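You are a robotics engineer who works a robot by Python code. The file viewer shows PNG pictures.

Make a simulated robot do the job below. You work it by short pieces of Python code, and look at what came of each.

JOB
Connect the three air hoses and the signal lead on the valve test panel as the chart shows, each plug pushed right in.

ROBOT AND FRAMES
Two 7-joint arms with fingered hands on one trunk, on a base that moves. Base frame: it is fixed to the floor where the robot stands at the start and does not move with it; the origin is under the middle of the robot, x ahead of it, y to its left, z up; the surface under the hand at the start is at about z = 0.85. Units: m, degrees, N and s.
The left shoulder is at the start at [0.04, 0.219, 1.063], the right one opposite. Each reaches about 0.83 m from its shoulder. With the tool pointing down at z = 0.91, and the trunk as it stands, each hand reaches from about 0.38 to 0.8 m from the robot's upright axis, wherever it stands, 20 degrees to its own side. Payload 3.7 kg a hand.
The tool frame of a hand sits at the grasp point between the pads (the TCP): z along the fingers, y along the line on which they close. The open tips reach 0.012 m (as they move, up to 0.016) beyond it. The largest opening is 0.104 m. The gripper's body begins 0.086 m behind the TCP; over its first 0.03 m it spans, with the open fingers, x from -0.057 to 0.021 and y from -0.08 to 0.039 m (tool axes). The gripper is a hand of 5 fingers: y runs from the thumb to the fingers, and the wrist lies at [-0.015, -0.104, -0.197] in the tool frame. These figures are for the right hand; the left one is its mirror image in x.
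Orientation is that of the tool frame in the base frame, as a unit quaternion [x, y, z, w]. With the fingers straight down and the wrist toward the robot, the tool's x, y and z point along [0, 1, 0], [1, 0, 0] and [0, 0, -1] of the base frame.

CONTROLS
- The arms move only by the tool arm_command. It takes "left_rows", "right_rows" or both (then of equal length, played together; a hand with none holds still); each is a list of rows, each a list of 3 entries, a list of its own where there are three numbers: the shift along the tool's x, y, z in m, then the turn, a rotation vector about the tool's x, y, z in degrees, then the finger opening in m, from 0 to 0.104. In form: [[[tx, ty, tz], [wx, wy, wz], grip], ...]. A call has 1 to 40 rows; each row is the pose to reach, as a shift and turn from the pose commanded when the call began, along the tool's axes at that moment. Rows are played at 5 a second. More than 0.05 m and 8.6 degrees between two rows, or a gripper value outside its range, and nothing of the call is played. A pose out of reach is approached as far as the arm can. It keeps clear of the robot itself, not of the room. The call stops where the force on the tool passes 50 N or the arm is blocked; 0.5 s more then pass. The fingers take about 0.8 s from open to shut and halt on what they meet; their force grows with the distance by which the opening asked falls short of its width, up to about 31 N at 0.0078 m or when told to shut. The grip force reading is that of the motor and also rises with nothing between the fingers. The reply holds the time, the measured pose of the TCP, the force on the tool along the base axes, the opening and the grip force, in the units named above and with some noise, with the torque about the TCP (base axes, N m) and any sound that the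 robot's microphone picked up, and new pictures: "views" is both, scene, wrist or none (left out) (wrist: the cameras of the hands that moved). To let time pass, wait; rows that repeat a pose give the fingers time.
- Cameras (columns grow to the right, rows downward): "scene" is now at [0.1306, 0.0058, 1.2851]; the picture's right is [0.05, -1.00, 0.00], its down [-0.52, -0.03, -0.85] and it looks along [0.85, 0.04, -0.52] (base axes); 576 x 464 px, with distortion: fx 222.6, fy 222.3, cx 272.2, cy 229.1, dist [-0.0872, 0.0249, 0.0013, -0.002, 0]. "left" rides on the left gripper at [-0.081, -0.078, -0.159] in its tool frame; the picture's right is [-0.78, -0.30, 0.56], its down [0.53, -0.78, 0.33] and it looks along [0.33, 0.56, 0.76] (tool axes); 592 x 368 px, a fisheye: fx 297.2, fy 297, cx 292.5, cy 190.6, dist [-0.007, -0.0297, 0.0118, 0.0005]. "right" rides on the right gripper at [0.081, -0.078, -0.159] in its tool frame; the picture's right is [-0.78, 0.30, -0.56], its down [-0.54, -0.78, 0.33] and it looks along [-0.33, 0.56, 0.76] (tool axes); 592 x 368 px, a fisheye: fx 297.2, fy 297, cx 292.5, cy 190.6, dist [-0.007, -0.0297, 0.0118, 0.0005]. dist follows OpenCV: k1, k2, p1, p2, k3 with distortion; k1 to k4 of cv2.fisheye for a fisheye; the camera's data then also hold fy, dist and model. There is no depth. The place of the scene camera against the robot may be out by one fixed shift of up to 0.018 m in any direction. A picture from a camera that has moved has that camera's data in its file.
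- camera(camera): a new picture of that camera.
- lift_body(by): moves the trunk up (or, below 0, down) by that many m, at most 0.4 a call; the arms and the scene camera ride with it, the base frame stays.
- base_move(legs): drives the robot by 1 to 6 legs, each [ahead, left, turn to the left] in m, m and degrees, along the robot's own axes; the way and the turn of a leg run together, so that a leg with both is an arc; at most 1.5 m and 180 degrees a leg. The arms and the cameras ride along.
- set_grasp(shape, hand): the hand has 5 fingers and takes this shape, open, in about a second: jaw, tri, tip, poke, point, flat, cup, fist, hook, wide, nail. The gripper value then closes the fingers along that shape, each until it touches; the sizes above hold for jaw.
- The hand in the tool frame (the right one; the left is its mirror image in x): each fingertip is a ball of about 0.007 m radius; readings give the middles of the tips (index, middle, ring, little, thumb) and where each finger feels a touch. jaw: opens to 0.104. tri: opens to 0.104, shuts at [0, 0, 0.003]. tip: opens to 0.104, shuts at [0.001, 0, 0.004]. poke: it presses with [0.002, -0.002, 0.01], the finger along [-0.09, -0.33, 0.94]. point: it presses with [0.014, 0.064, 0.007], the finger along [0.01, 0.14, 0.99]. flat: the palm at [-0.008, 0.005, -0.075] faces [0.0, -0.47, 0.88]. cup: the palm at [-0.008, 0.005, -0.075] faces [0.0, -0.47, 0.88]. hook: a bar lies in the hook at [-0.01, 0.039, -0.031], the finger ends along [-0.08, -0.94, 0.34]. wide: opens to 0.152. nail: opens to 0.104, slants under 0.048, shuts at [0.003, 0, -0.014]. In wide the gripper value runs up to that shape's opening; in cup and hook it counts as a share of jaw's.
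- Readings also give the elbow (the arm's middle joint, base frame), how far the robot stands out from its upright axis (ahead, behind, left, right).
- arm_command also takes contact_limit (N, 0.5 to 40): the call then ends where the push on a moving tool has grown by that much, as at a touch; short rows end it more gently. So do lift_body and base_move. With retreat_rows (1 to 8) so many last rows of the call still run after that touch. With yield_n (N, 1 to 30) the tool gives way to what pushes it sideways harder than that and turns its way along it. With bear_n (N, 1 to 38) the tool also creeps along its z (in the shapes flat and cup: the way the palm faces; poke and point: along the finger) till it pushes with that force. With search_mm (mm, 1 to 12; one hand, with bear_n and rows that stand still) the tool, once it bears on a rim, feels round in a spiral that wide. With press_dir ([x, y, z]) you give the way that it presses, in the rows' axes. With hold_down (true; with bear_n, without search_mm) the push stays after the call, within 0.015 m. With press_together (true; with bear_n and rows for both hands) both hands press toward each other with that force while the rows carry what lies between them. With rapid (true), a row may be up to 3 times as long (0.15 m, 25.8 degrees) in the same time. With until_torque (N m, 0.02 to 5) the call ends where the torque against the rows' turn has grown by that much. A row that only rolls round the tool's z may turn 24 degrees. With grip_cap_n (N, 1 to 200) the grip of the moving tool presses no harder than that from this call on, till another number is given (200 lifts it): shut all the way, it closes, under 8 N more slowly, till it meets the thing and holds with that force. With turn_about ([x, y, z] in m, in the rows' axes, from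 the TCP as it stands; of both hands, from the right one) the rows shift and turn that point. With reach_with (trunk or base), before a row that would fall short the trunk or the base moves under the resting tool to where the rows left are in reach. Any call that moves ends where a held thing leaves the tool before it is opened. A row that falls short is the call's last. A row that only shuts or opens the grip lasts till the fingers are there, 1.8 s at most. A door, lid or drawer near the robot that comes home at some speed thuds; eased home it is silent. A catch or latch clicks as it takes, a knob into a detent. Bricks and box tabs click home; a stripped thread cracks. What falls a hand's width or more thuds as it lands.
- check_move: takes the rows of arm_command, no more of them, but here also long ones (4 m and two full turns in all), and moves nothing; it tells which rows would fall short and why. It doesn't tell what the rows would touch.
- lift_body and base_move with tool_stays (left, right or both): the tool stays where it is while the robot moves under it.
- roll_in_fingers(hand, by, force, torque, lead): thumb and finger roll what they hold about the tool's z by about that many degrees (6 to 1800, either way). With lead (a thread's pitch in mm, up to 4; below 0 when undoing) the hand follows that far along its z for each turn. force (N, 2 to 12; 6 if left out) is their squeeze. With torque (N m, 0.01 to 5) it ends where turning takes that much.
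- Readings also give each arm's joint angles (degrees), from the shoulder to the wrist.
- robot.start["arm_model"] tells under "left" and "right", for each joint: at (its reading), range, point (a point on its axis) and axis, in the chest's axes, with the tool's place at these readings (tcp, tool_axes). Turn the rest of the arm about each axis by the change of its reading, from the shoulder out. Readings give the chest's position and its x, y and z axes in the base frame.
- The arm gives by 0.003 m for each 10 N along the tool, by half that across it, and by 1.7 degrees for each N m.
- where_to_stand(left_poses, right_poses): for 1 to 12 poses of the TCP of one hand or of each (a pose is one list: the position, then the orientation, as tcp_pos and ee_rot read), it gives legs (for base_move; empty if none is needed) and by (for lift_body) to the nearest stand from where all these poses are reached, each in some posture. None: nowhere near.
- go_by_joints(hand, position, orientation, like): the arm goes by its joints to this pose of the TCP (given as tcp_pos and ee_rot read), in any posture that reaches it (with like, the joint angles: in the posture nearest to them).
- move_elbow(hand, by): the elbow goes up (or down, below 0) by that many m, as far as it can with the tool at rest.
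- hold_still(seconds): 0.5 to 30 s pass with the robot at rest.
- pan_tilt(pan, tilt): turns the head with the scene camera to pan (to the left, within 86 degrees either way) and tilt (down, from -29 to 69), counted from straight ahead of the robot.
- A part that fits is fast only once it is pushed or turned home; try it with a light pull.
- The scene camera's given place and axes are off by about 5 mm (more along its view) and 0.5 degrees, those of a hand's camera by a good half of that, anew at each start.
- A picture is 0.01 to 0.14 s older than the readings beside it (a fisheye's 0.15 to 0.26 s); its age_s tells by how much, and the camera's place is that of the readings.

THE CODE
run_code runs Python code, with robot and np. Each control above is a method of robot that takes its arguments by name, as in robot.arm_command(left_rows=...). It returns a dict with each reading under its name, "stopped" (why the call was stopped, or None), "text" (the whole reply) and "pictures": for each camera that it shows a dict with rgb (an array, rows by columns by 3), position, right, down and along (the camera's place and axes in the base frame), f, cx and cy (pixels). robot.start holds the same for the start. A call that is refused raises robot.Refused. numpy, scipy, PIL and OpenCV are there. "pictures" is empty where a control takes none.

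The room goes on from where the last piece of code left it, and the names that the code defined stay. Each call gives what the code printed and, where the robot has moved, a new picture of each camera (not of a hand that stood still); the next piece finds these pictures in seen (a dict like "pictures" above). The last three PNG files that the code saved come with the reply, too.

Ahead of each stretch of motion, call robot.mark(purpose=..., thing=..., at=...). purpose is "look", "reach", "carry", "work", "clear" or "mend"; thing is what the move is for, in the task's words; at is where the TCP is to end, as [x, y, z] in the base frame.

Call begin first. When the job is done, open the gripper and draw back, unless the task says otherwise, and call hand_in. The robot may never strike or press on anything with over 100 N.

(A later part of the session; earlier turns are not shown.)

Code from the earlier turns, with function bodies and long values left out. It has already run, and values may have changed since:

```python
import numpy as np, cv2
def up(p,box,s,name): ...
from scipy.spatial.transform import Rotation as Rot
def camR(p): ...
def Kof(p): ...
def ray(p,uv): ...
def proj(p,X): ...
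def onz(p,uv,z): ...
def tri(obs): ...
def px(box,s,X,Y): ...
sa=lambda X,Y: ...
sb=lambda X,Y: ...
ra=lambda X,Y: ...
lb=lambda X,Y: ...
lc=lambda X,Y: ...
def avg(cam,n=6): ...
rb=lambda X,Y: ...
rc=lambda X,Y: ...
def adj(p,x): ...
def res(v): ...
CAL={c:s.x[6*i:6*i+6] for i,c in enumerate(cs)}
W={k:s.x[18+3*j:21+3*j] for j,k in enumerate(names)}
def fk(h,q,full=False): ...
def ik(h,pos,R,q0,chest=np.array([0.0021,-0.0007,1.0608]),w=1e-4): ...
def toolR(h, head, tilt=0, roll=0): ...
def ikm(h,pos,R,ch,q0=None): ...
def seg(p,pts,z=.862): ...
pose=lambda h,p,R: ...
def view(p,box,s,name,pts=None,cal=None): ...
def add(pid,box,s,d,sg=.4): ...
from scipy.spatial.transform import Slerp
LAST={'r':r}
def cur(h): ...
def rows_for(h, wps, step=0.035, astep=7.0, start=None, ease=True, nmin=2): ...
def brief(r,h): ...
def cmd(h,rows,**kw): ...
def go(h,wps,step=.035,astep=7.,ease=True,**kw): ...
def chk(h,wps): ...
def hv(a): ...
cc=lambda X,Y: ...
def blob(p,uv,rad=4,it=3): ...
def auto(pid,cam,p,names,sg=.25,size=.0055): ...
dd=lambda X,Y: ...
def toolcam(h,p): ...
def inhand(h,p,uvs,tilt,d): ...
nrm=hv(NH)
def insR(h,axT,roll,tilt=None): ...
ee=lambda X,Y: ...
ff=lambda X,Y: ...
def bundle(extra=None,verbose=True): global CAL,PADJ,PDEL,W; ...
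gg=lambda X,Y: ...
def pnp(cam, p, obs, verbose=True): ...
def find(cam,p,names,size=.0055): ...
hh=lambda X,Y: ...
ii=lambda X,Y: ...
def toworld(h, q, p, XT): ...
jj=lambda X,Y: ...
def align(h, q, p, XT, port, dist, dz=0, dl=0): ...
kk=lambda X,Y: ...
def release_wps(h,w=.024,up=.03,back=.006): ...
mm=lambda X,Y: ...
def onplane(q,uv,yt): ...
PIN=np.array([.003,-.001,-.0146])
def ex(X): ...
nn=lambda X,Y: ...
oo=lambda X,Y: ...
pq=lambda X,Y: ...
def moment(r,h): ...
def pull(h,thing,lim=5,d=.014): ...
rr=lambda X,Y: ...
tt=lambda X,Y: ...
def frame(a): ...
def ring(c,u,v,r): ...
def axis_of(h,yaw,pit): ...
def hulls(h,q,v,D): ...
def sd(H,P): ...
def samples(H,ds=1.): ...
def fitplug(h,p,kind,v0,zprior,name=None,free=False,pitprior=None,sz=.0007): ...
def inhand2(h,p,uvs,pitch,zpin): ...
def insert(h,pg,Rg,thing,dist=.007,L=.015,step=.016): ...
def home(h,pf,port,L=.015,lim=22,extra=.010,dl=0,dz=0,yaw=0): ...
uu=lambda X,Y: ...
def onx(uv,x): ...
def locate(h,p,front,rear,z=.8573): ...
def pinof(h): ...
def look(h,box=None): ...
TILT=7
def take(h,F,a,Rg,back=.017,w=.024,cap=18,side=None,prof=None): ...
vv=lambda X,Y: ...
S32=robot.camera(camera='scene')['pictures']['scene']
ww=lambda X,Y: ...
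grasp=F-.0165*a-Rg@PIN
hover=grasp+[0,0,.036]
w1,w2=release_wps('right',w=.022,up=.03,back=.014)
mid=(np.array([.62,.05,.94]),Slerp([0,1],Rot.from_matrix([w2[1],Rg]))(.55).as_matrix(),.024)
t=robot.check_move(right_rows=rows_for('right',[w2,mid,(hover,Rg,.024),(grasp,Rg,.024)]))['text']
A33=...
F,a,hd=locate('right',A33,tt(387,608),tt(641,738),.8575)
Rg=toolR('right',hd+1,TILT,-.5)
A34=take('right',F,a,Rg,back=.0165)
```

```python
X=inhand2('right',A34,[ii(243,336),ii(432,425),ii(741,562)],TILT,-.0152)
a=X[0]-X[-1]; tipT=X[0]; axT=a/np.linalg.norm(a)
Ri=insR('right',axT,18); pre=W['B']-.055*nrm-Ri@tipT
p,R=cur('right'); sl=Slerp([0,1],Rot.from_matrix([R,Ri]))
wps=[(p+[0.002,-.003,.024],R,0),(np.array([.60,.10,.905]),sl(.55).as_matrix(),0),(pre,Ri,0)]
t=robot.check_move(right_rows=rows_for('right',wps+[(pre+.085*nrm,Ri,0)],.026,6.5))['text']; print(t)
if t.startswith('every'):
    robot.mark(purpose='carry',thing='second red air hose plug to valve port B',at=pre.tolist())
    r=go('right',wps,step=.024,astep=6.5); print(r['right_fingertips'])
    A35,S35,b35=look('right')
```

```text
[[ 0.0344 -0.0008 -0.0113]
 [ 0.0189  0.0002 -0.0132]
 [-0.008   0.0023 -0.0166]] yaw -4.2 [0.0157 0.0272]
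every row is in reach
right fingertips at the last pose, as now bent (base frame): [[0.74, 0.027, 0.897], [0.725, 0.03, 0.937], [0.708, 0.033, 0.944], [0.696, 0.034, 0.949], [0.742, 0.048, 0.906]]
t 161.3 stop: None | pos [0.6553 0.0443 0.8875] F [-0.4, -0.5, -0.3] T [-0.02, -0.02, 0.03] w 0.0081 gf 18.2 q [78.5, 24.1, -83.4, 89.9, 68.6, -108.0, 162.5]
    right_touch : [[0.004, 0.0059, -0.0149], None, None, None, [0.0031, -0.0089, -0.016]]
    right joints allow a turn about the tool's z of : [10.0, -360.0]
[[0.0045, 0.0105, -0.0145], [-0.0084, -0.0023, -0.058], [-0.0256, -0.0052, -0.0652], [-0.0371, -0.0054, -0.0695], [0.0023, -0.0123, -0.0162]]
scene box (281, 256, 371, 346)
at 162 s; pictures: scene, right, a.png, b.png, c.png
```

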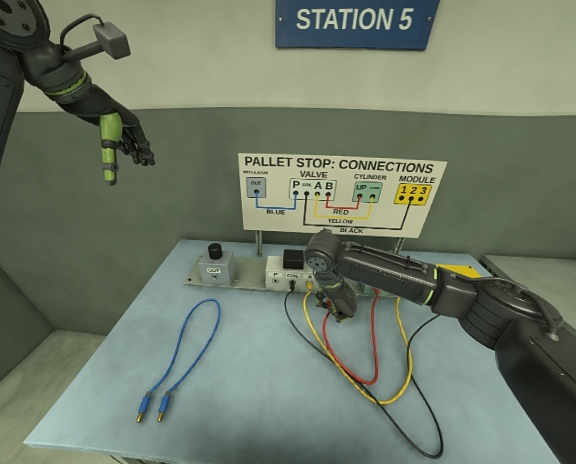

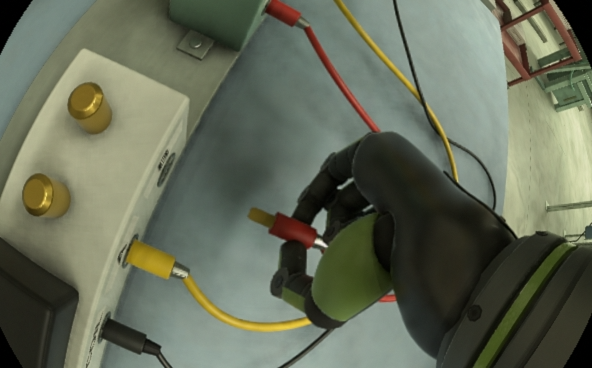

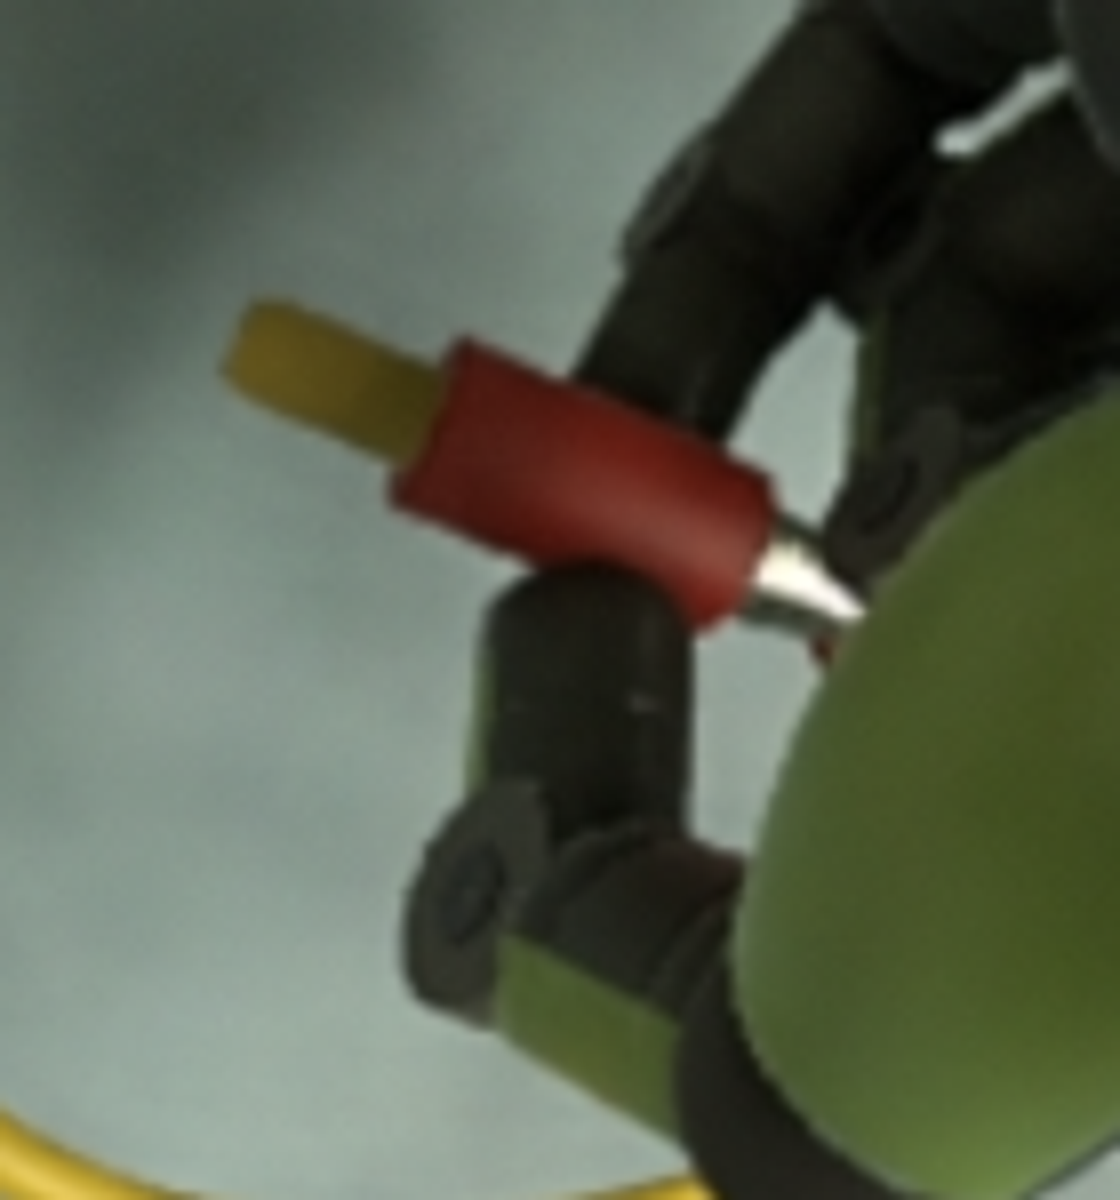

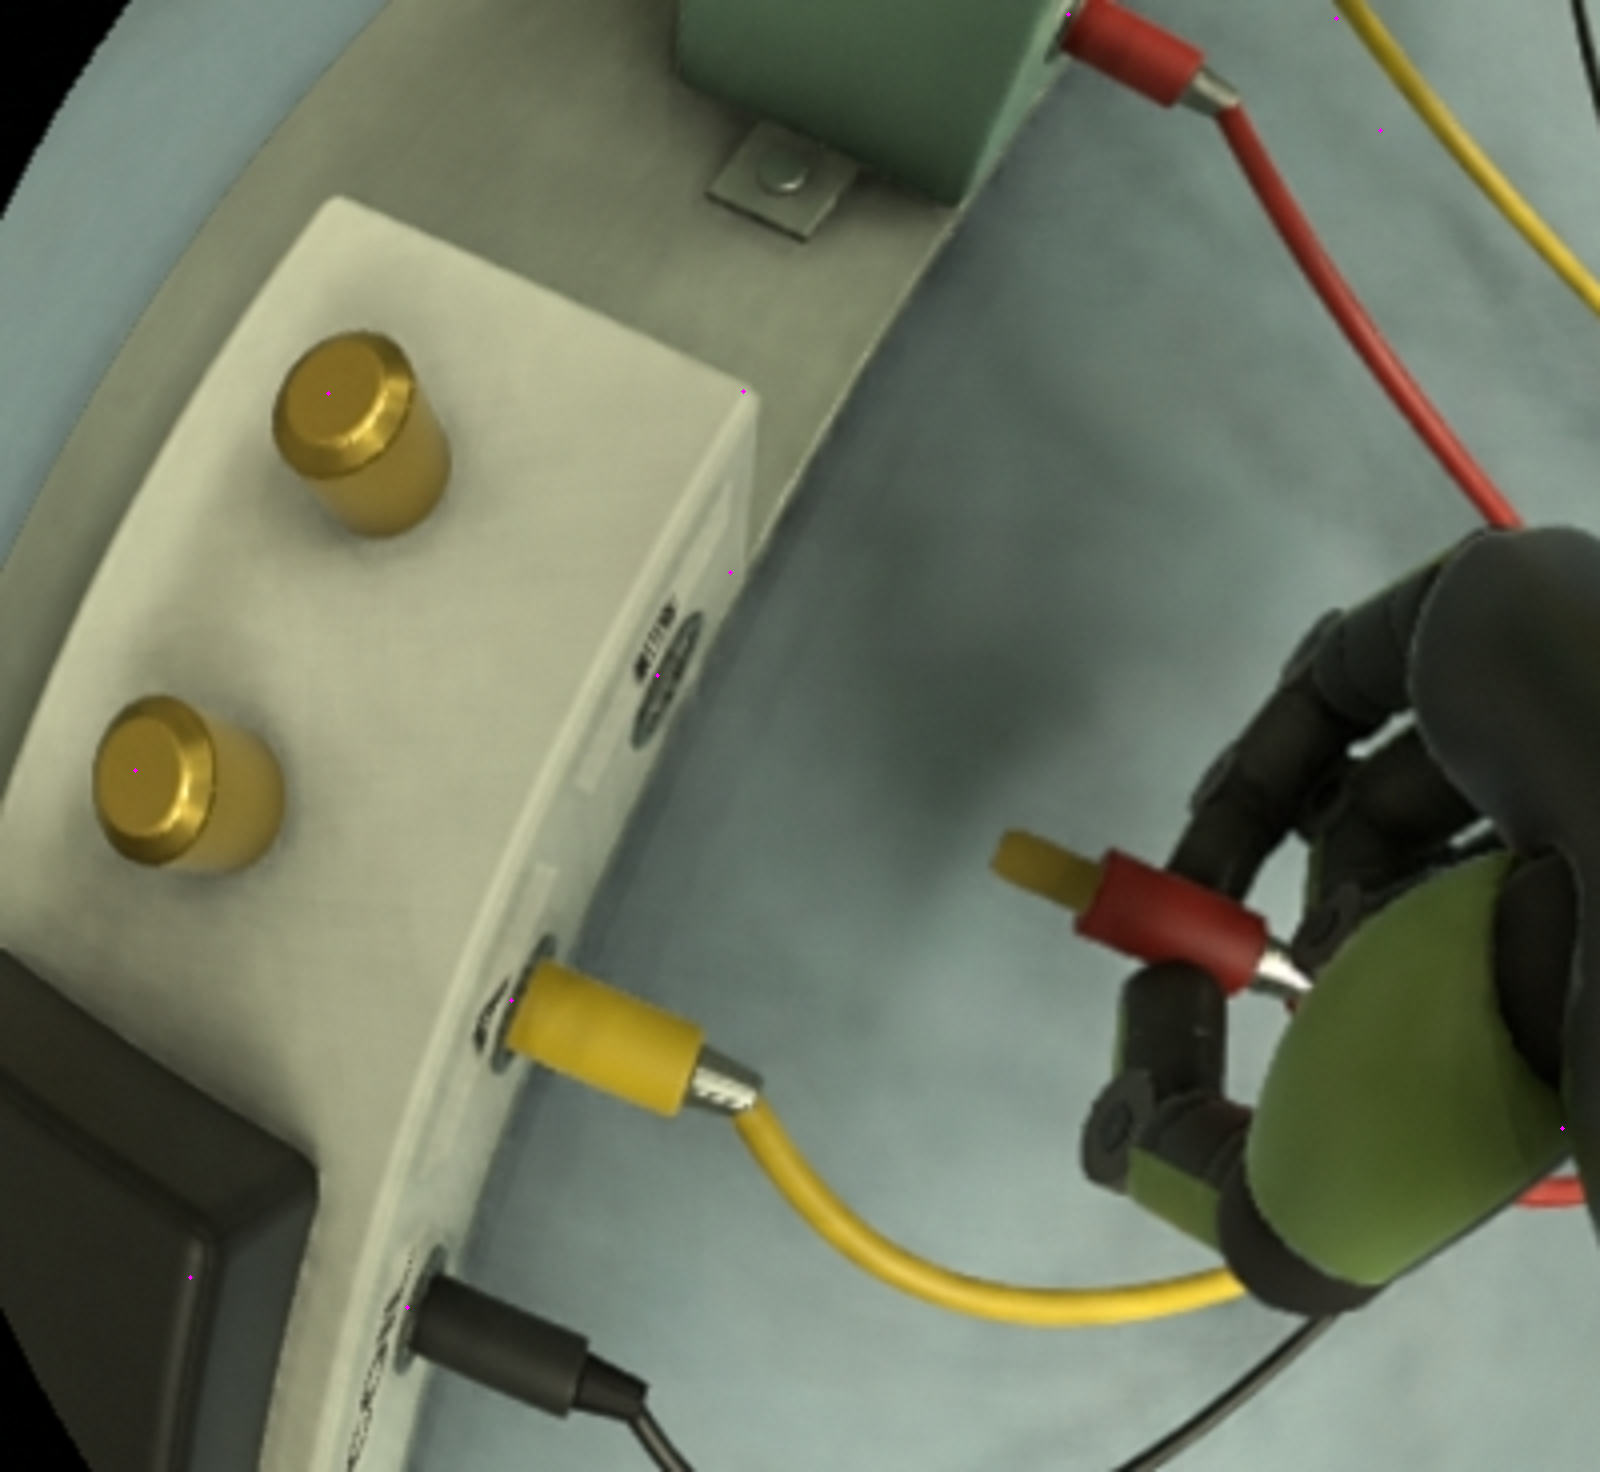

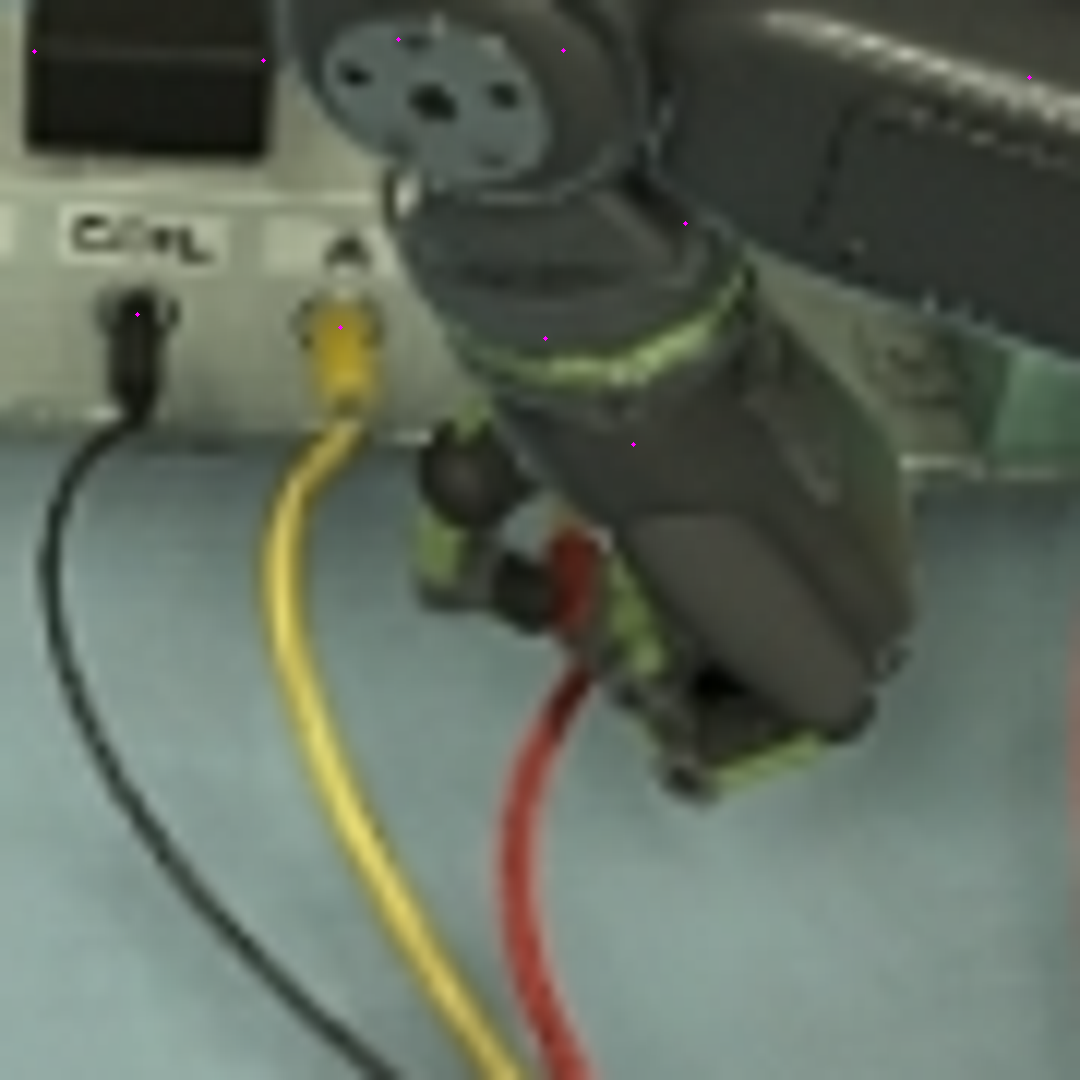

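```python
o35={k:gg(*v) for k,v in dict(B=(668,679),A=(523,1003),COIL=(420,1309),UP=(1074,17)).items()}
q35=pnp('right',A35,o35)
X=inhand2('right',A35,[ii(236,336),ii(428,419),ii(737,554)],TILT-.5,-.0155)
pg,Rg=align('right',q35,A35,X,'B',.006,dz=-.0007)
pic,pf,d=insert('right',pg,Rg,'second red air hose plug into valve port B',dist=.006,L=.0155)
if d[0]>.005:
    r=home('right',pf,'B',L=.0155,lim=24,extra=.012,yaw=-1.5); pic=r['pictures']['right']
view(pic,(220,170,360,320),8,'a.png')
```

```text
pnp [-0.9 -0.5 -0.7] [-0.06 -0.16  0.11] rms px 0.07
[[ 0.0351 -0.0014 -0.0118]
 [ 0.0195  0.0002 -0.0136]
 [-0.0074  0.0026 -0.0167]] yaw -5.4 [0.0157 0.0272]
tip now [-53.2   1.3   0.8] axis [1.1 1.1]
t 163.0 stop: None | pos [0.703  0.0425 0.8862] F [1.1, 1.4, -0.4] T [0.0, 0.01, -0.01] w 0.0061 gf 30.7 q [80.0, 18.9, -84.4, 74.6, 67.8, -104.9, 154.0]
    right_touch : [[0.0043, 0.0048, -0.015], None, None, None, [0.0019, -0.0081, -0.0173]]
    right joints allow a turn about the tool's z of : [30.0, -140.0]
off aim [ 0.7  1.1 -0.4]
t 164.9 stop: None | pos [0.7245 0.0398 0.8858] F [-1.2, -0.2, -0.4] T [0.0, -0.03, 0.03] w 0.0 gf 21.6 q [80.6, 16.3, -84.3, 67.0, 66.9, -103.4, 149.3]
    right_touch : [None, [-0.0049, 0.005, -0.0312], None, None, None]
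    right joints allow a turn about the tool's z of : [60.0, -130.0]
depth [16.3 -0.5 -0.8]
t 166.0 stop: None | pos [0.7334 0.0399 0.8845] F [-7.9, -0.7, -1.7] T [0.03, -0.37, 0.09] w 0.0 gf 31.2 q [80.7, 14.6, -84.2, 62.9, 66.5, -102.6, 148.0]
    right_touch : [[-0.0005, 0.0192, -0.0227], [-0.005, 0.0062, -0.0314], None, None, [0.0031, -0.0312, -0.0393]]
    right joints allow a turn about the tool's z of : [40.0, -130.0]
depth [25.2 -0.  -2.1] M [ 0.0257 -0.2574  0.1213] pinch [-0.008   0.0025 -0.0021]
at 166 s; pictures: scene, right, a.png
```

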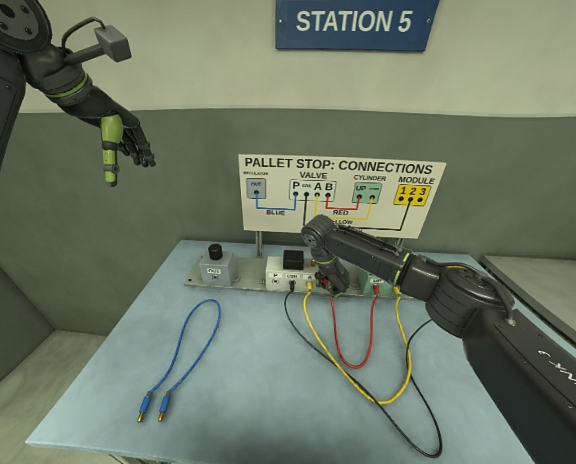

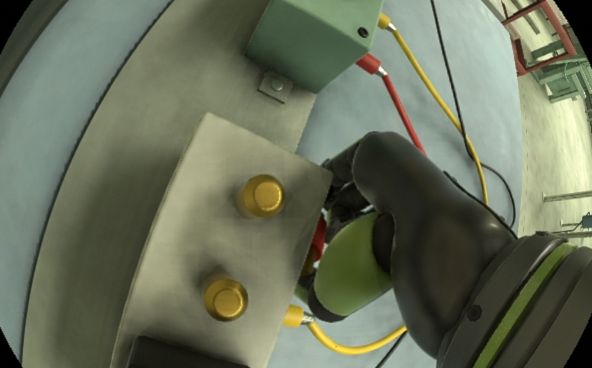

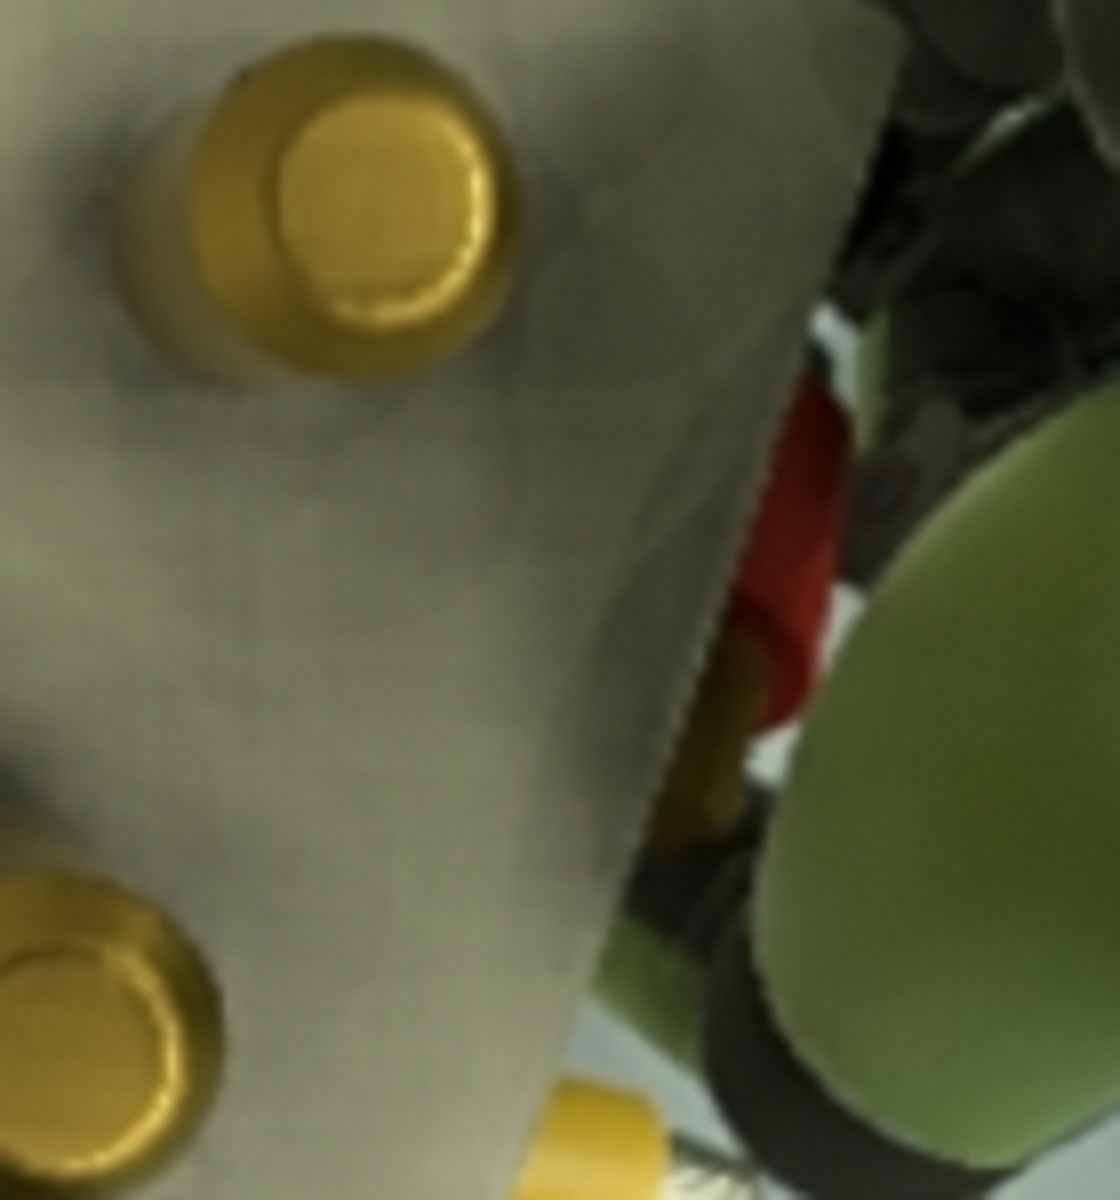

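```python
p,R=cur('right')
robot.mark(purpose='mend',thing='second red air hose plug',at=(p-.08*nrm+[0,-.01,-.015]).tolist())
r=go('right',[(p-.03*nrm,R,0),(p-.08*nrm+[0,-.01,-.015],R,0)],step=.012)
A36,S36,b36=look('right')
```

```text
t 168.3 stop: None | pos [0.657  0.0343 0.87  ] F [-0.2, -0.8, -0.3] T [-0.03, 0.04, 0.0] w 0.0 gf 20.3 q [77.2, 24.8, -84.3, 88.0, 68.6, -106.7, 162.9]
    right joints allow a turn about the tool's z of : [20.0, -360.0]
scene box (283, 259, 373, 349)
at 168 s; pictures: scene, right, a.png, b.png, c.png
```

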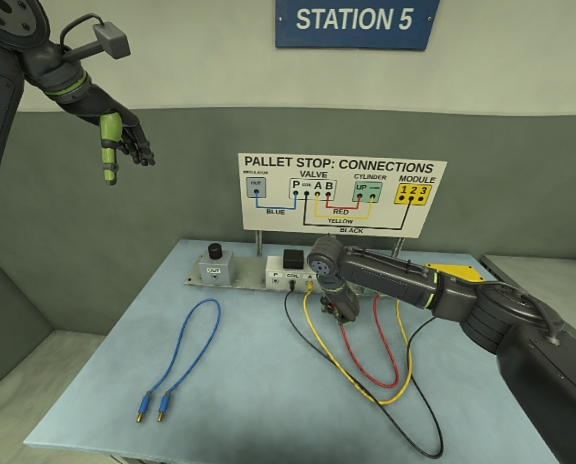

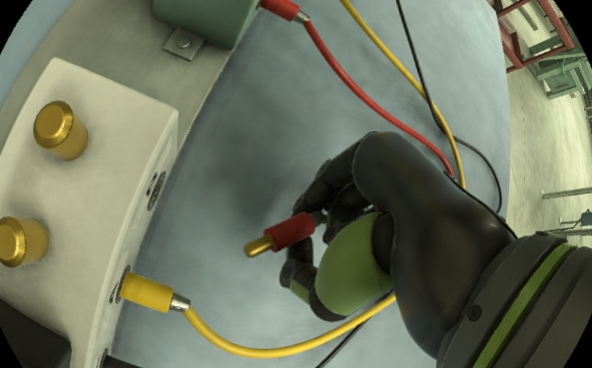

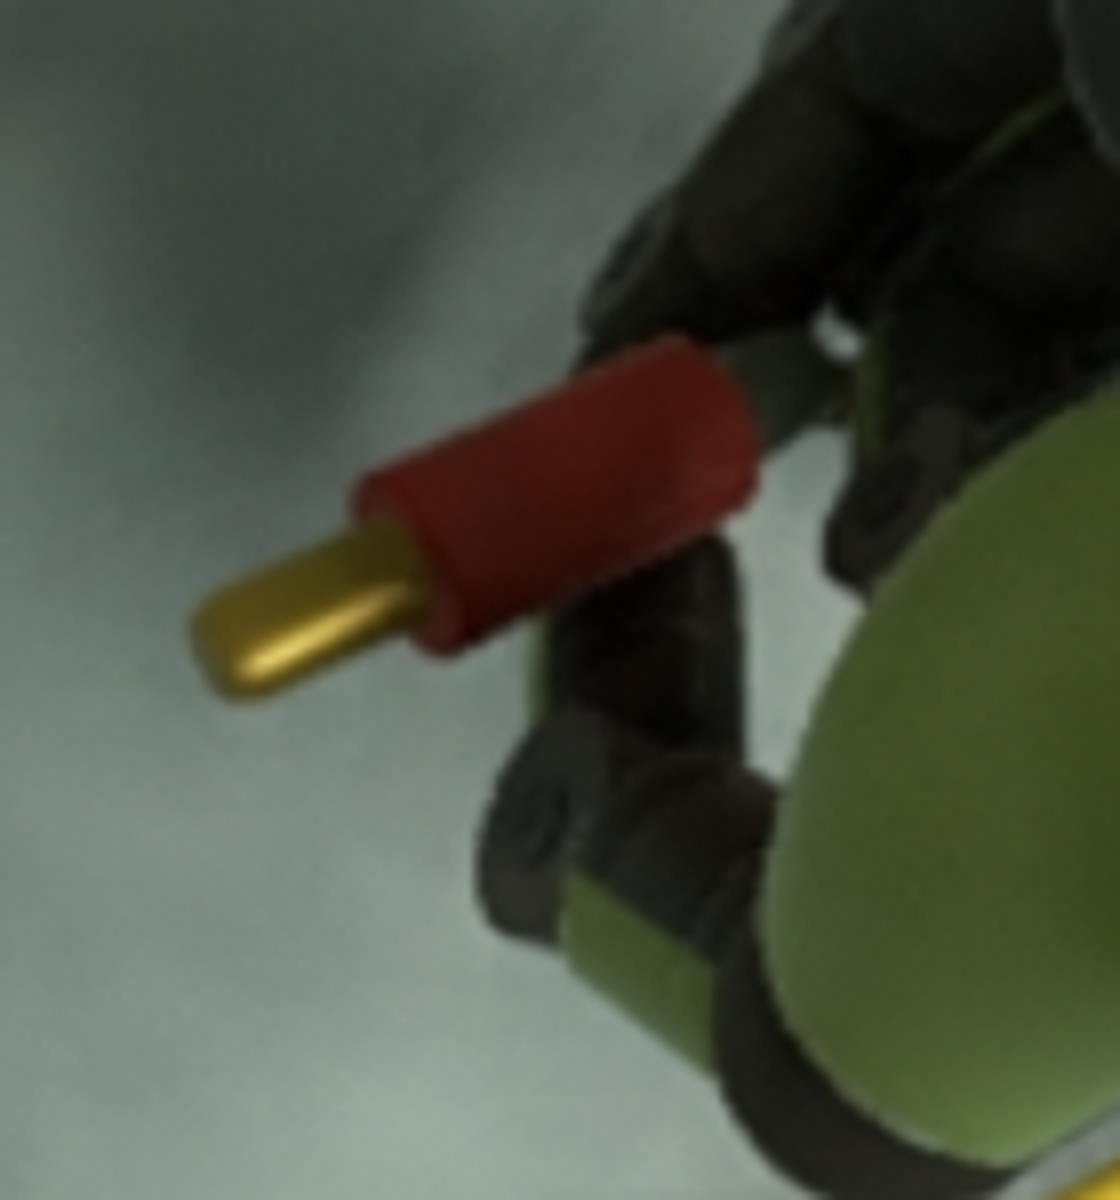

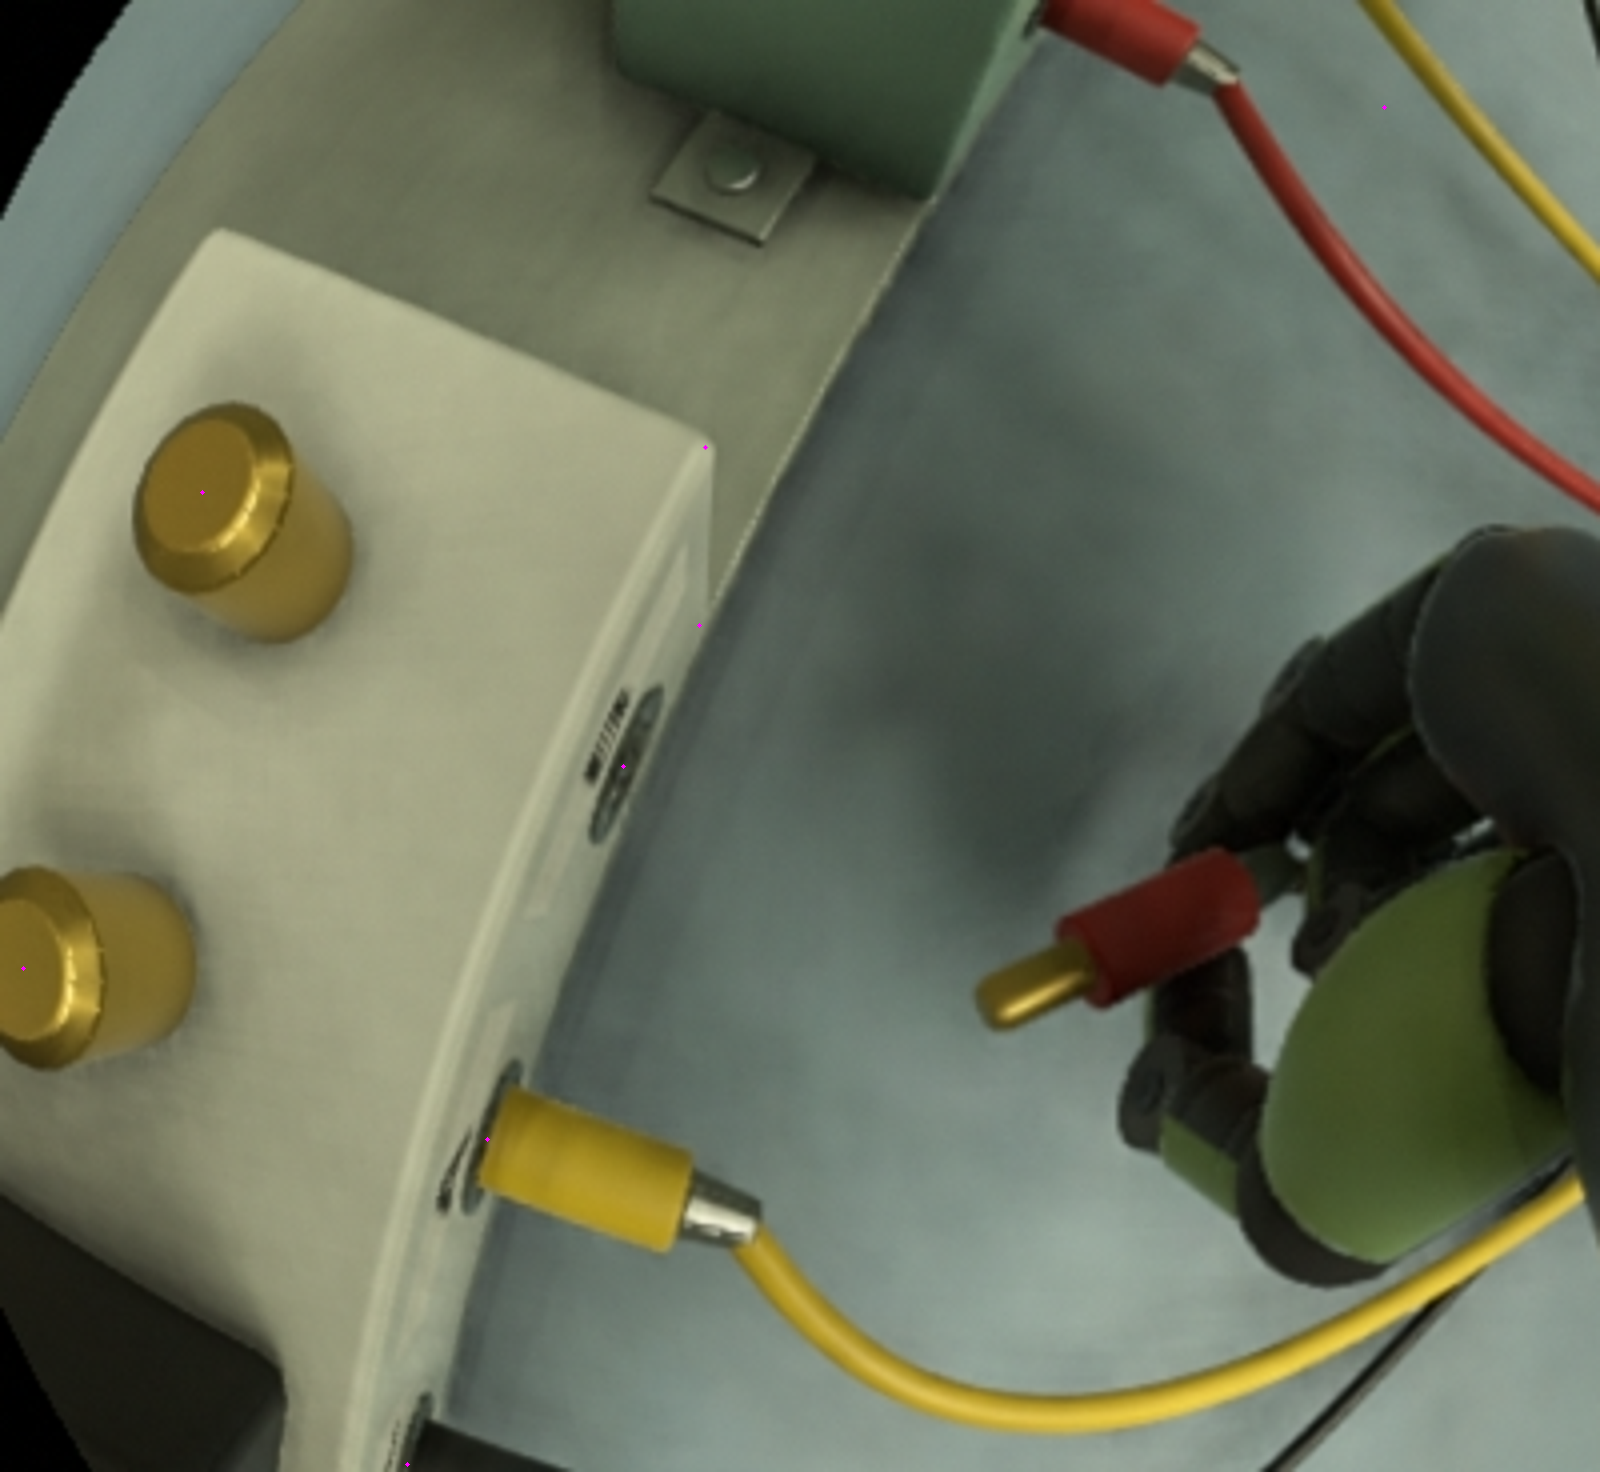

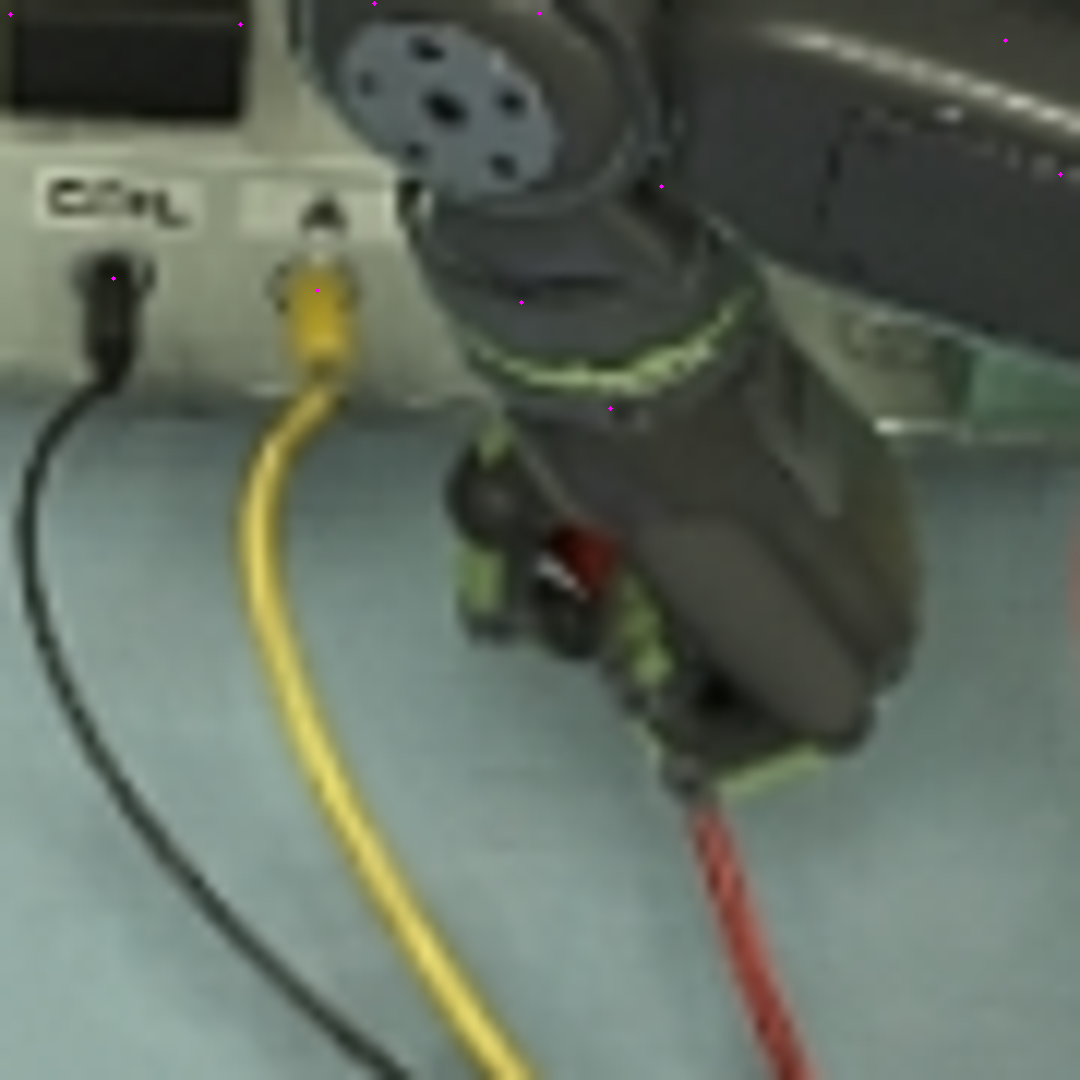

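```python
r=LAST['r']
print(r['text'])
pr=robot.camera(camera='right')['pictures']['right']
ps=robot.camera(camera='scene')['pictures']['scene']
view(pr,(0,0,592,368),2,'a.png')
view(ps,(0,0,576,464),2,'b.png')
view(pr,(200,150,380,330),6,'c.png')
```

```text
t: 168.3
left_tcp_pos: [0.6502, 0.448, 1.2622]
left_ee_rot: [0.71, 0.704, -0.001, 0.0]
left_contact_force: [1.0, 0.5, -0.7]
left_ft_torque: [-0.04, -0.01, -0.02]
left_grip_width: 0.1037
left_grasp_force: 0.0
left_shape: jaw
left_fingertips: [[-0.0059, 0.058, 0.0036], [0.011, 0.0581, 0.0037], [0.0279, 0.0604, -0.0002], [0.043, 0.0571, -0.0197], [-0.001, -0.0588, 0.0023]]
left_joint angles: [101.7, 42.7, -43.3, 86.5, 67.7, -116.0, 31.0]
left_elbow: [0.4243, 0.5867, 1.2192]
right_tcp_pos: [0.657, 0.0343, 0.87]
right_ee_rot: [0.983, -0.091, 0.053, -0.152]
right_contact_force: [-0.2, -0.8, -0.3]
right_ft_torque: [-0.03, 0.04, 0.0]
right_grip_width: 0.0
right_grasp_force: 20.3
right_shape: nail
right_fingertips: [[0.0036, 0.0034, -0.0128], [-0.009, -0.0022, -0.0594], [-0.0256, -0.0039, -0.0663], [-0.037, -0.005, -0.0711], [-0.0004, -0.0052, -0.0153]]
right_joint angles: [77.2, 24.8, -84.3, 88.0, 68.6, -106.7, 162.9]
right_elbow: [0.476, -0.1709, 1.0953]
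right joints allow a turn about the tool's z of: [20.0, -360.0]
trunk travel left (down, up): [-0.396, 0.076]
robot x, y, heading: [0.1523, 0.1606, -0.3]
stands out: [0.575, 0.346, 0.504, 0.4]
chest position: [0.1534, 0.1638, 1.1581]
chest axes: [[1.0, -0.0062, -0.0027], [0.0062, 1.0, -0.0008], [0.0027, 0.0008, 1.0]]
head pan, tilt: [2.7, 31.4]
at 168 s; pictures: a.png, b.png, c.png
```

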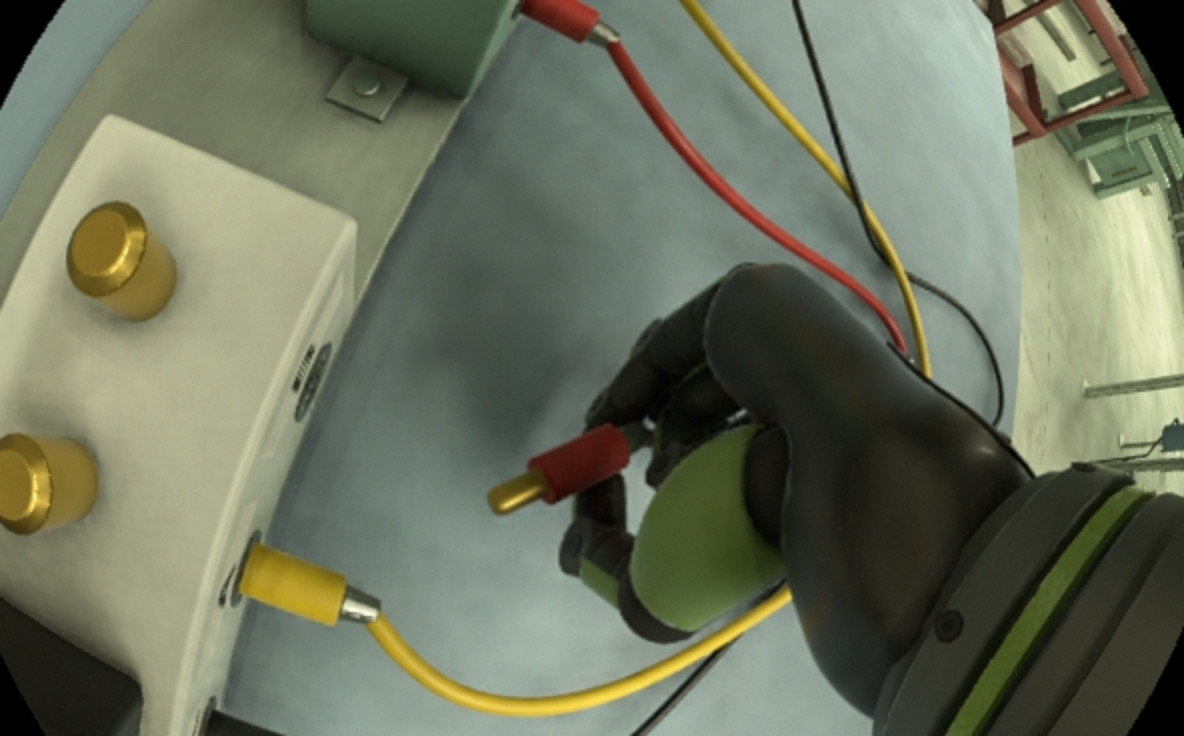

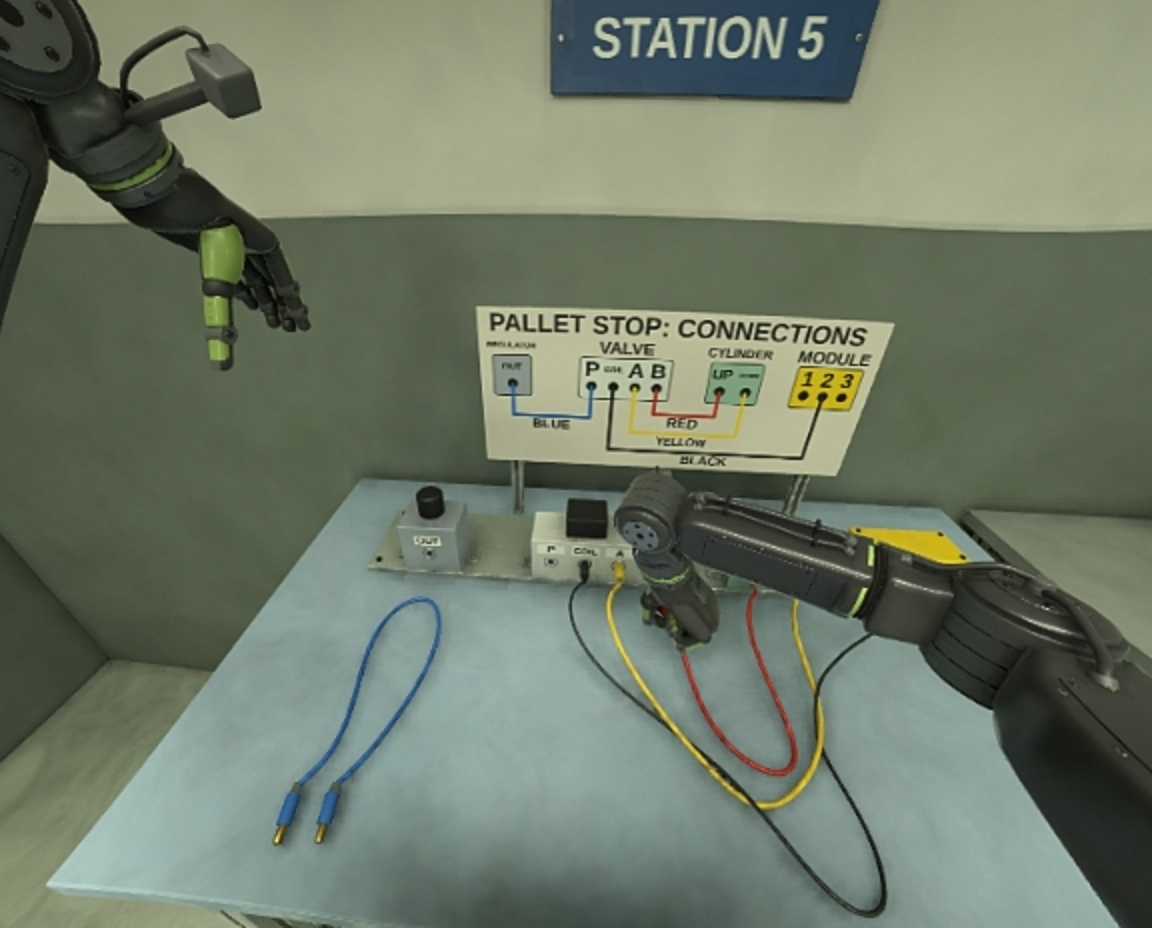

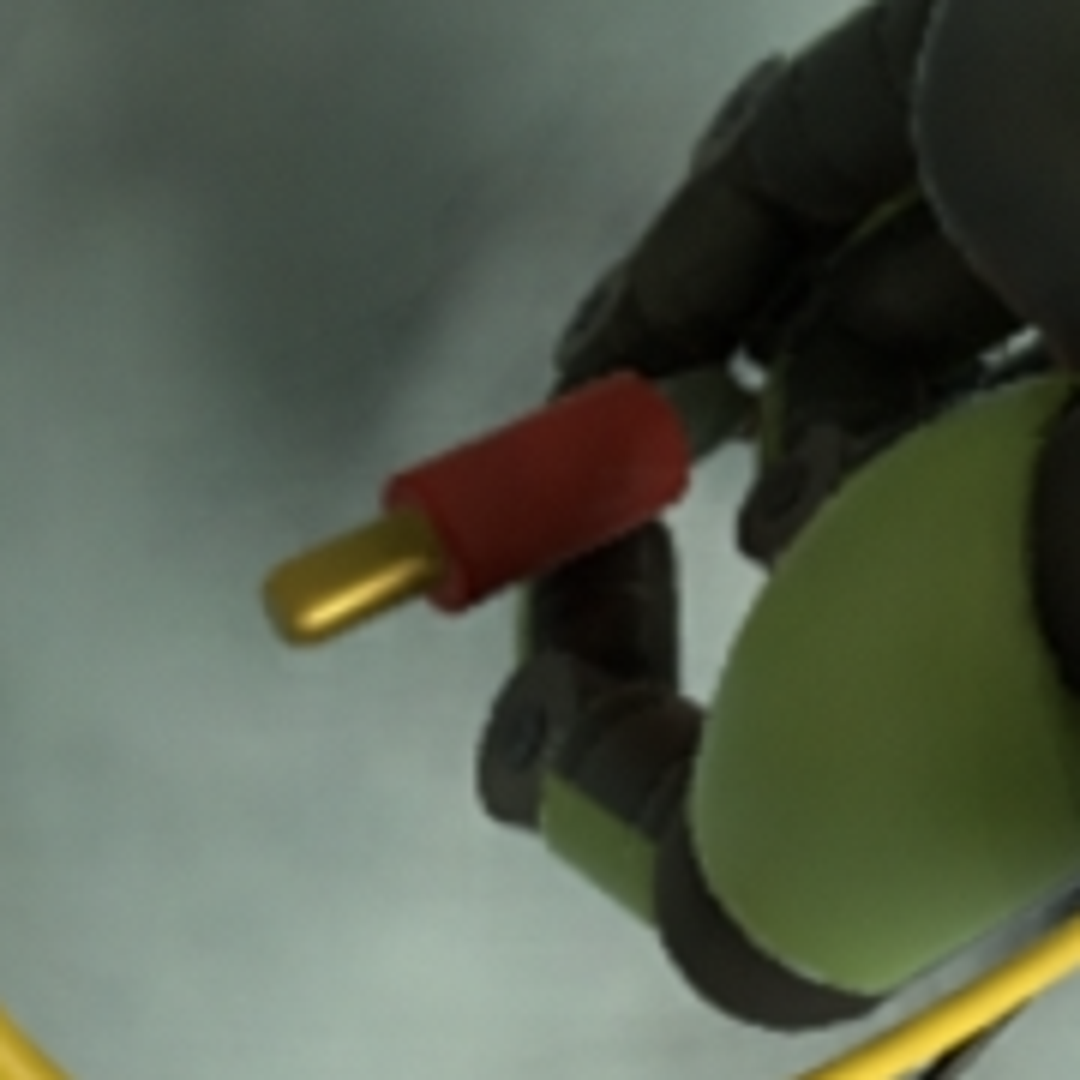

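```python
h='right'
p,R=cur(h); print('pinch',p+R@pinof(h))
Rl=toolR(h,-4,TILT,0); pt=np.array([.652,.010,.8605]); tgt=pt-Rl@pinof(h)
robot.mark(purpose='mend',thing='red hose plug: set it down to grip anew',at=tgt.tolist())
r=go(h,[(tgt,Rl,0)],step=.007,astep=4,contact_limit=3,grip_cap_n=18,views='wrist')
p,R=cur(h); print('pinch',p+R@pinof(h))
view(r['pictures'][h],(180,130,400,340),5,'a.png')
```

```text
pinch [0.6582 0.0304 0.8844]
t 169.8 stop: stopped in row 5 (right hand): the held thing left the tool; the commanded pose is now the measured one | pos [0.6542 0.0214 0.8591] F [-0.4, -0.1, -0.4] T [0.0, 0.01, -0.02] w 0.0 gf 18.1 q [77.5, 22.2, -88.5, 86.9, 64.7, -110.3, 161.9]
    right joints allow a turn about the tool's z of : [10.0, -150.0]
    stopped in row 5 (right hand) : the held thing left the tool; the commanded pose is now the measured one
pinch [0.6555 0.0197 0.8739]
at 170 s; pictures: scene, right, a.png
```

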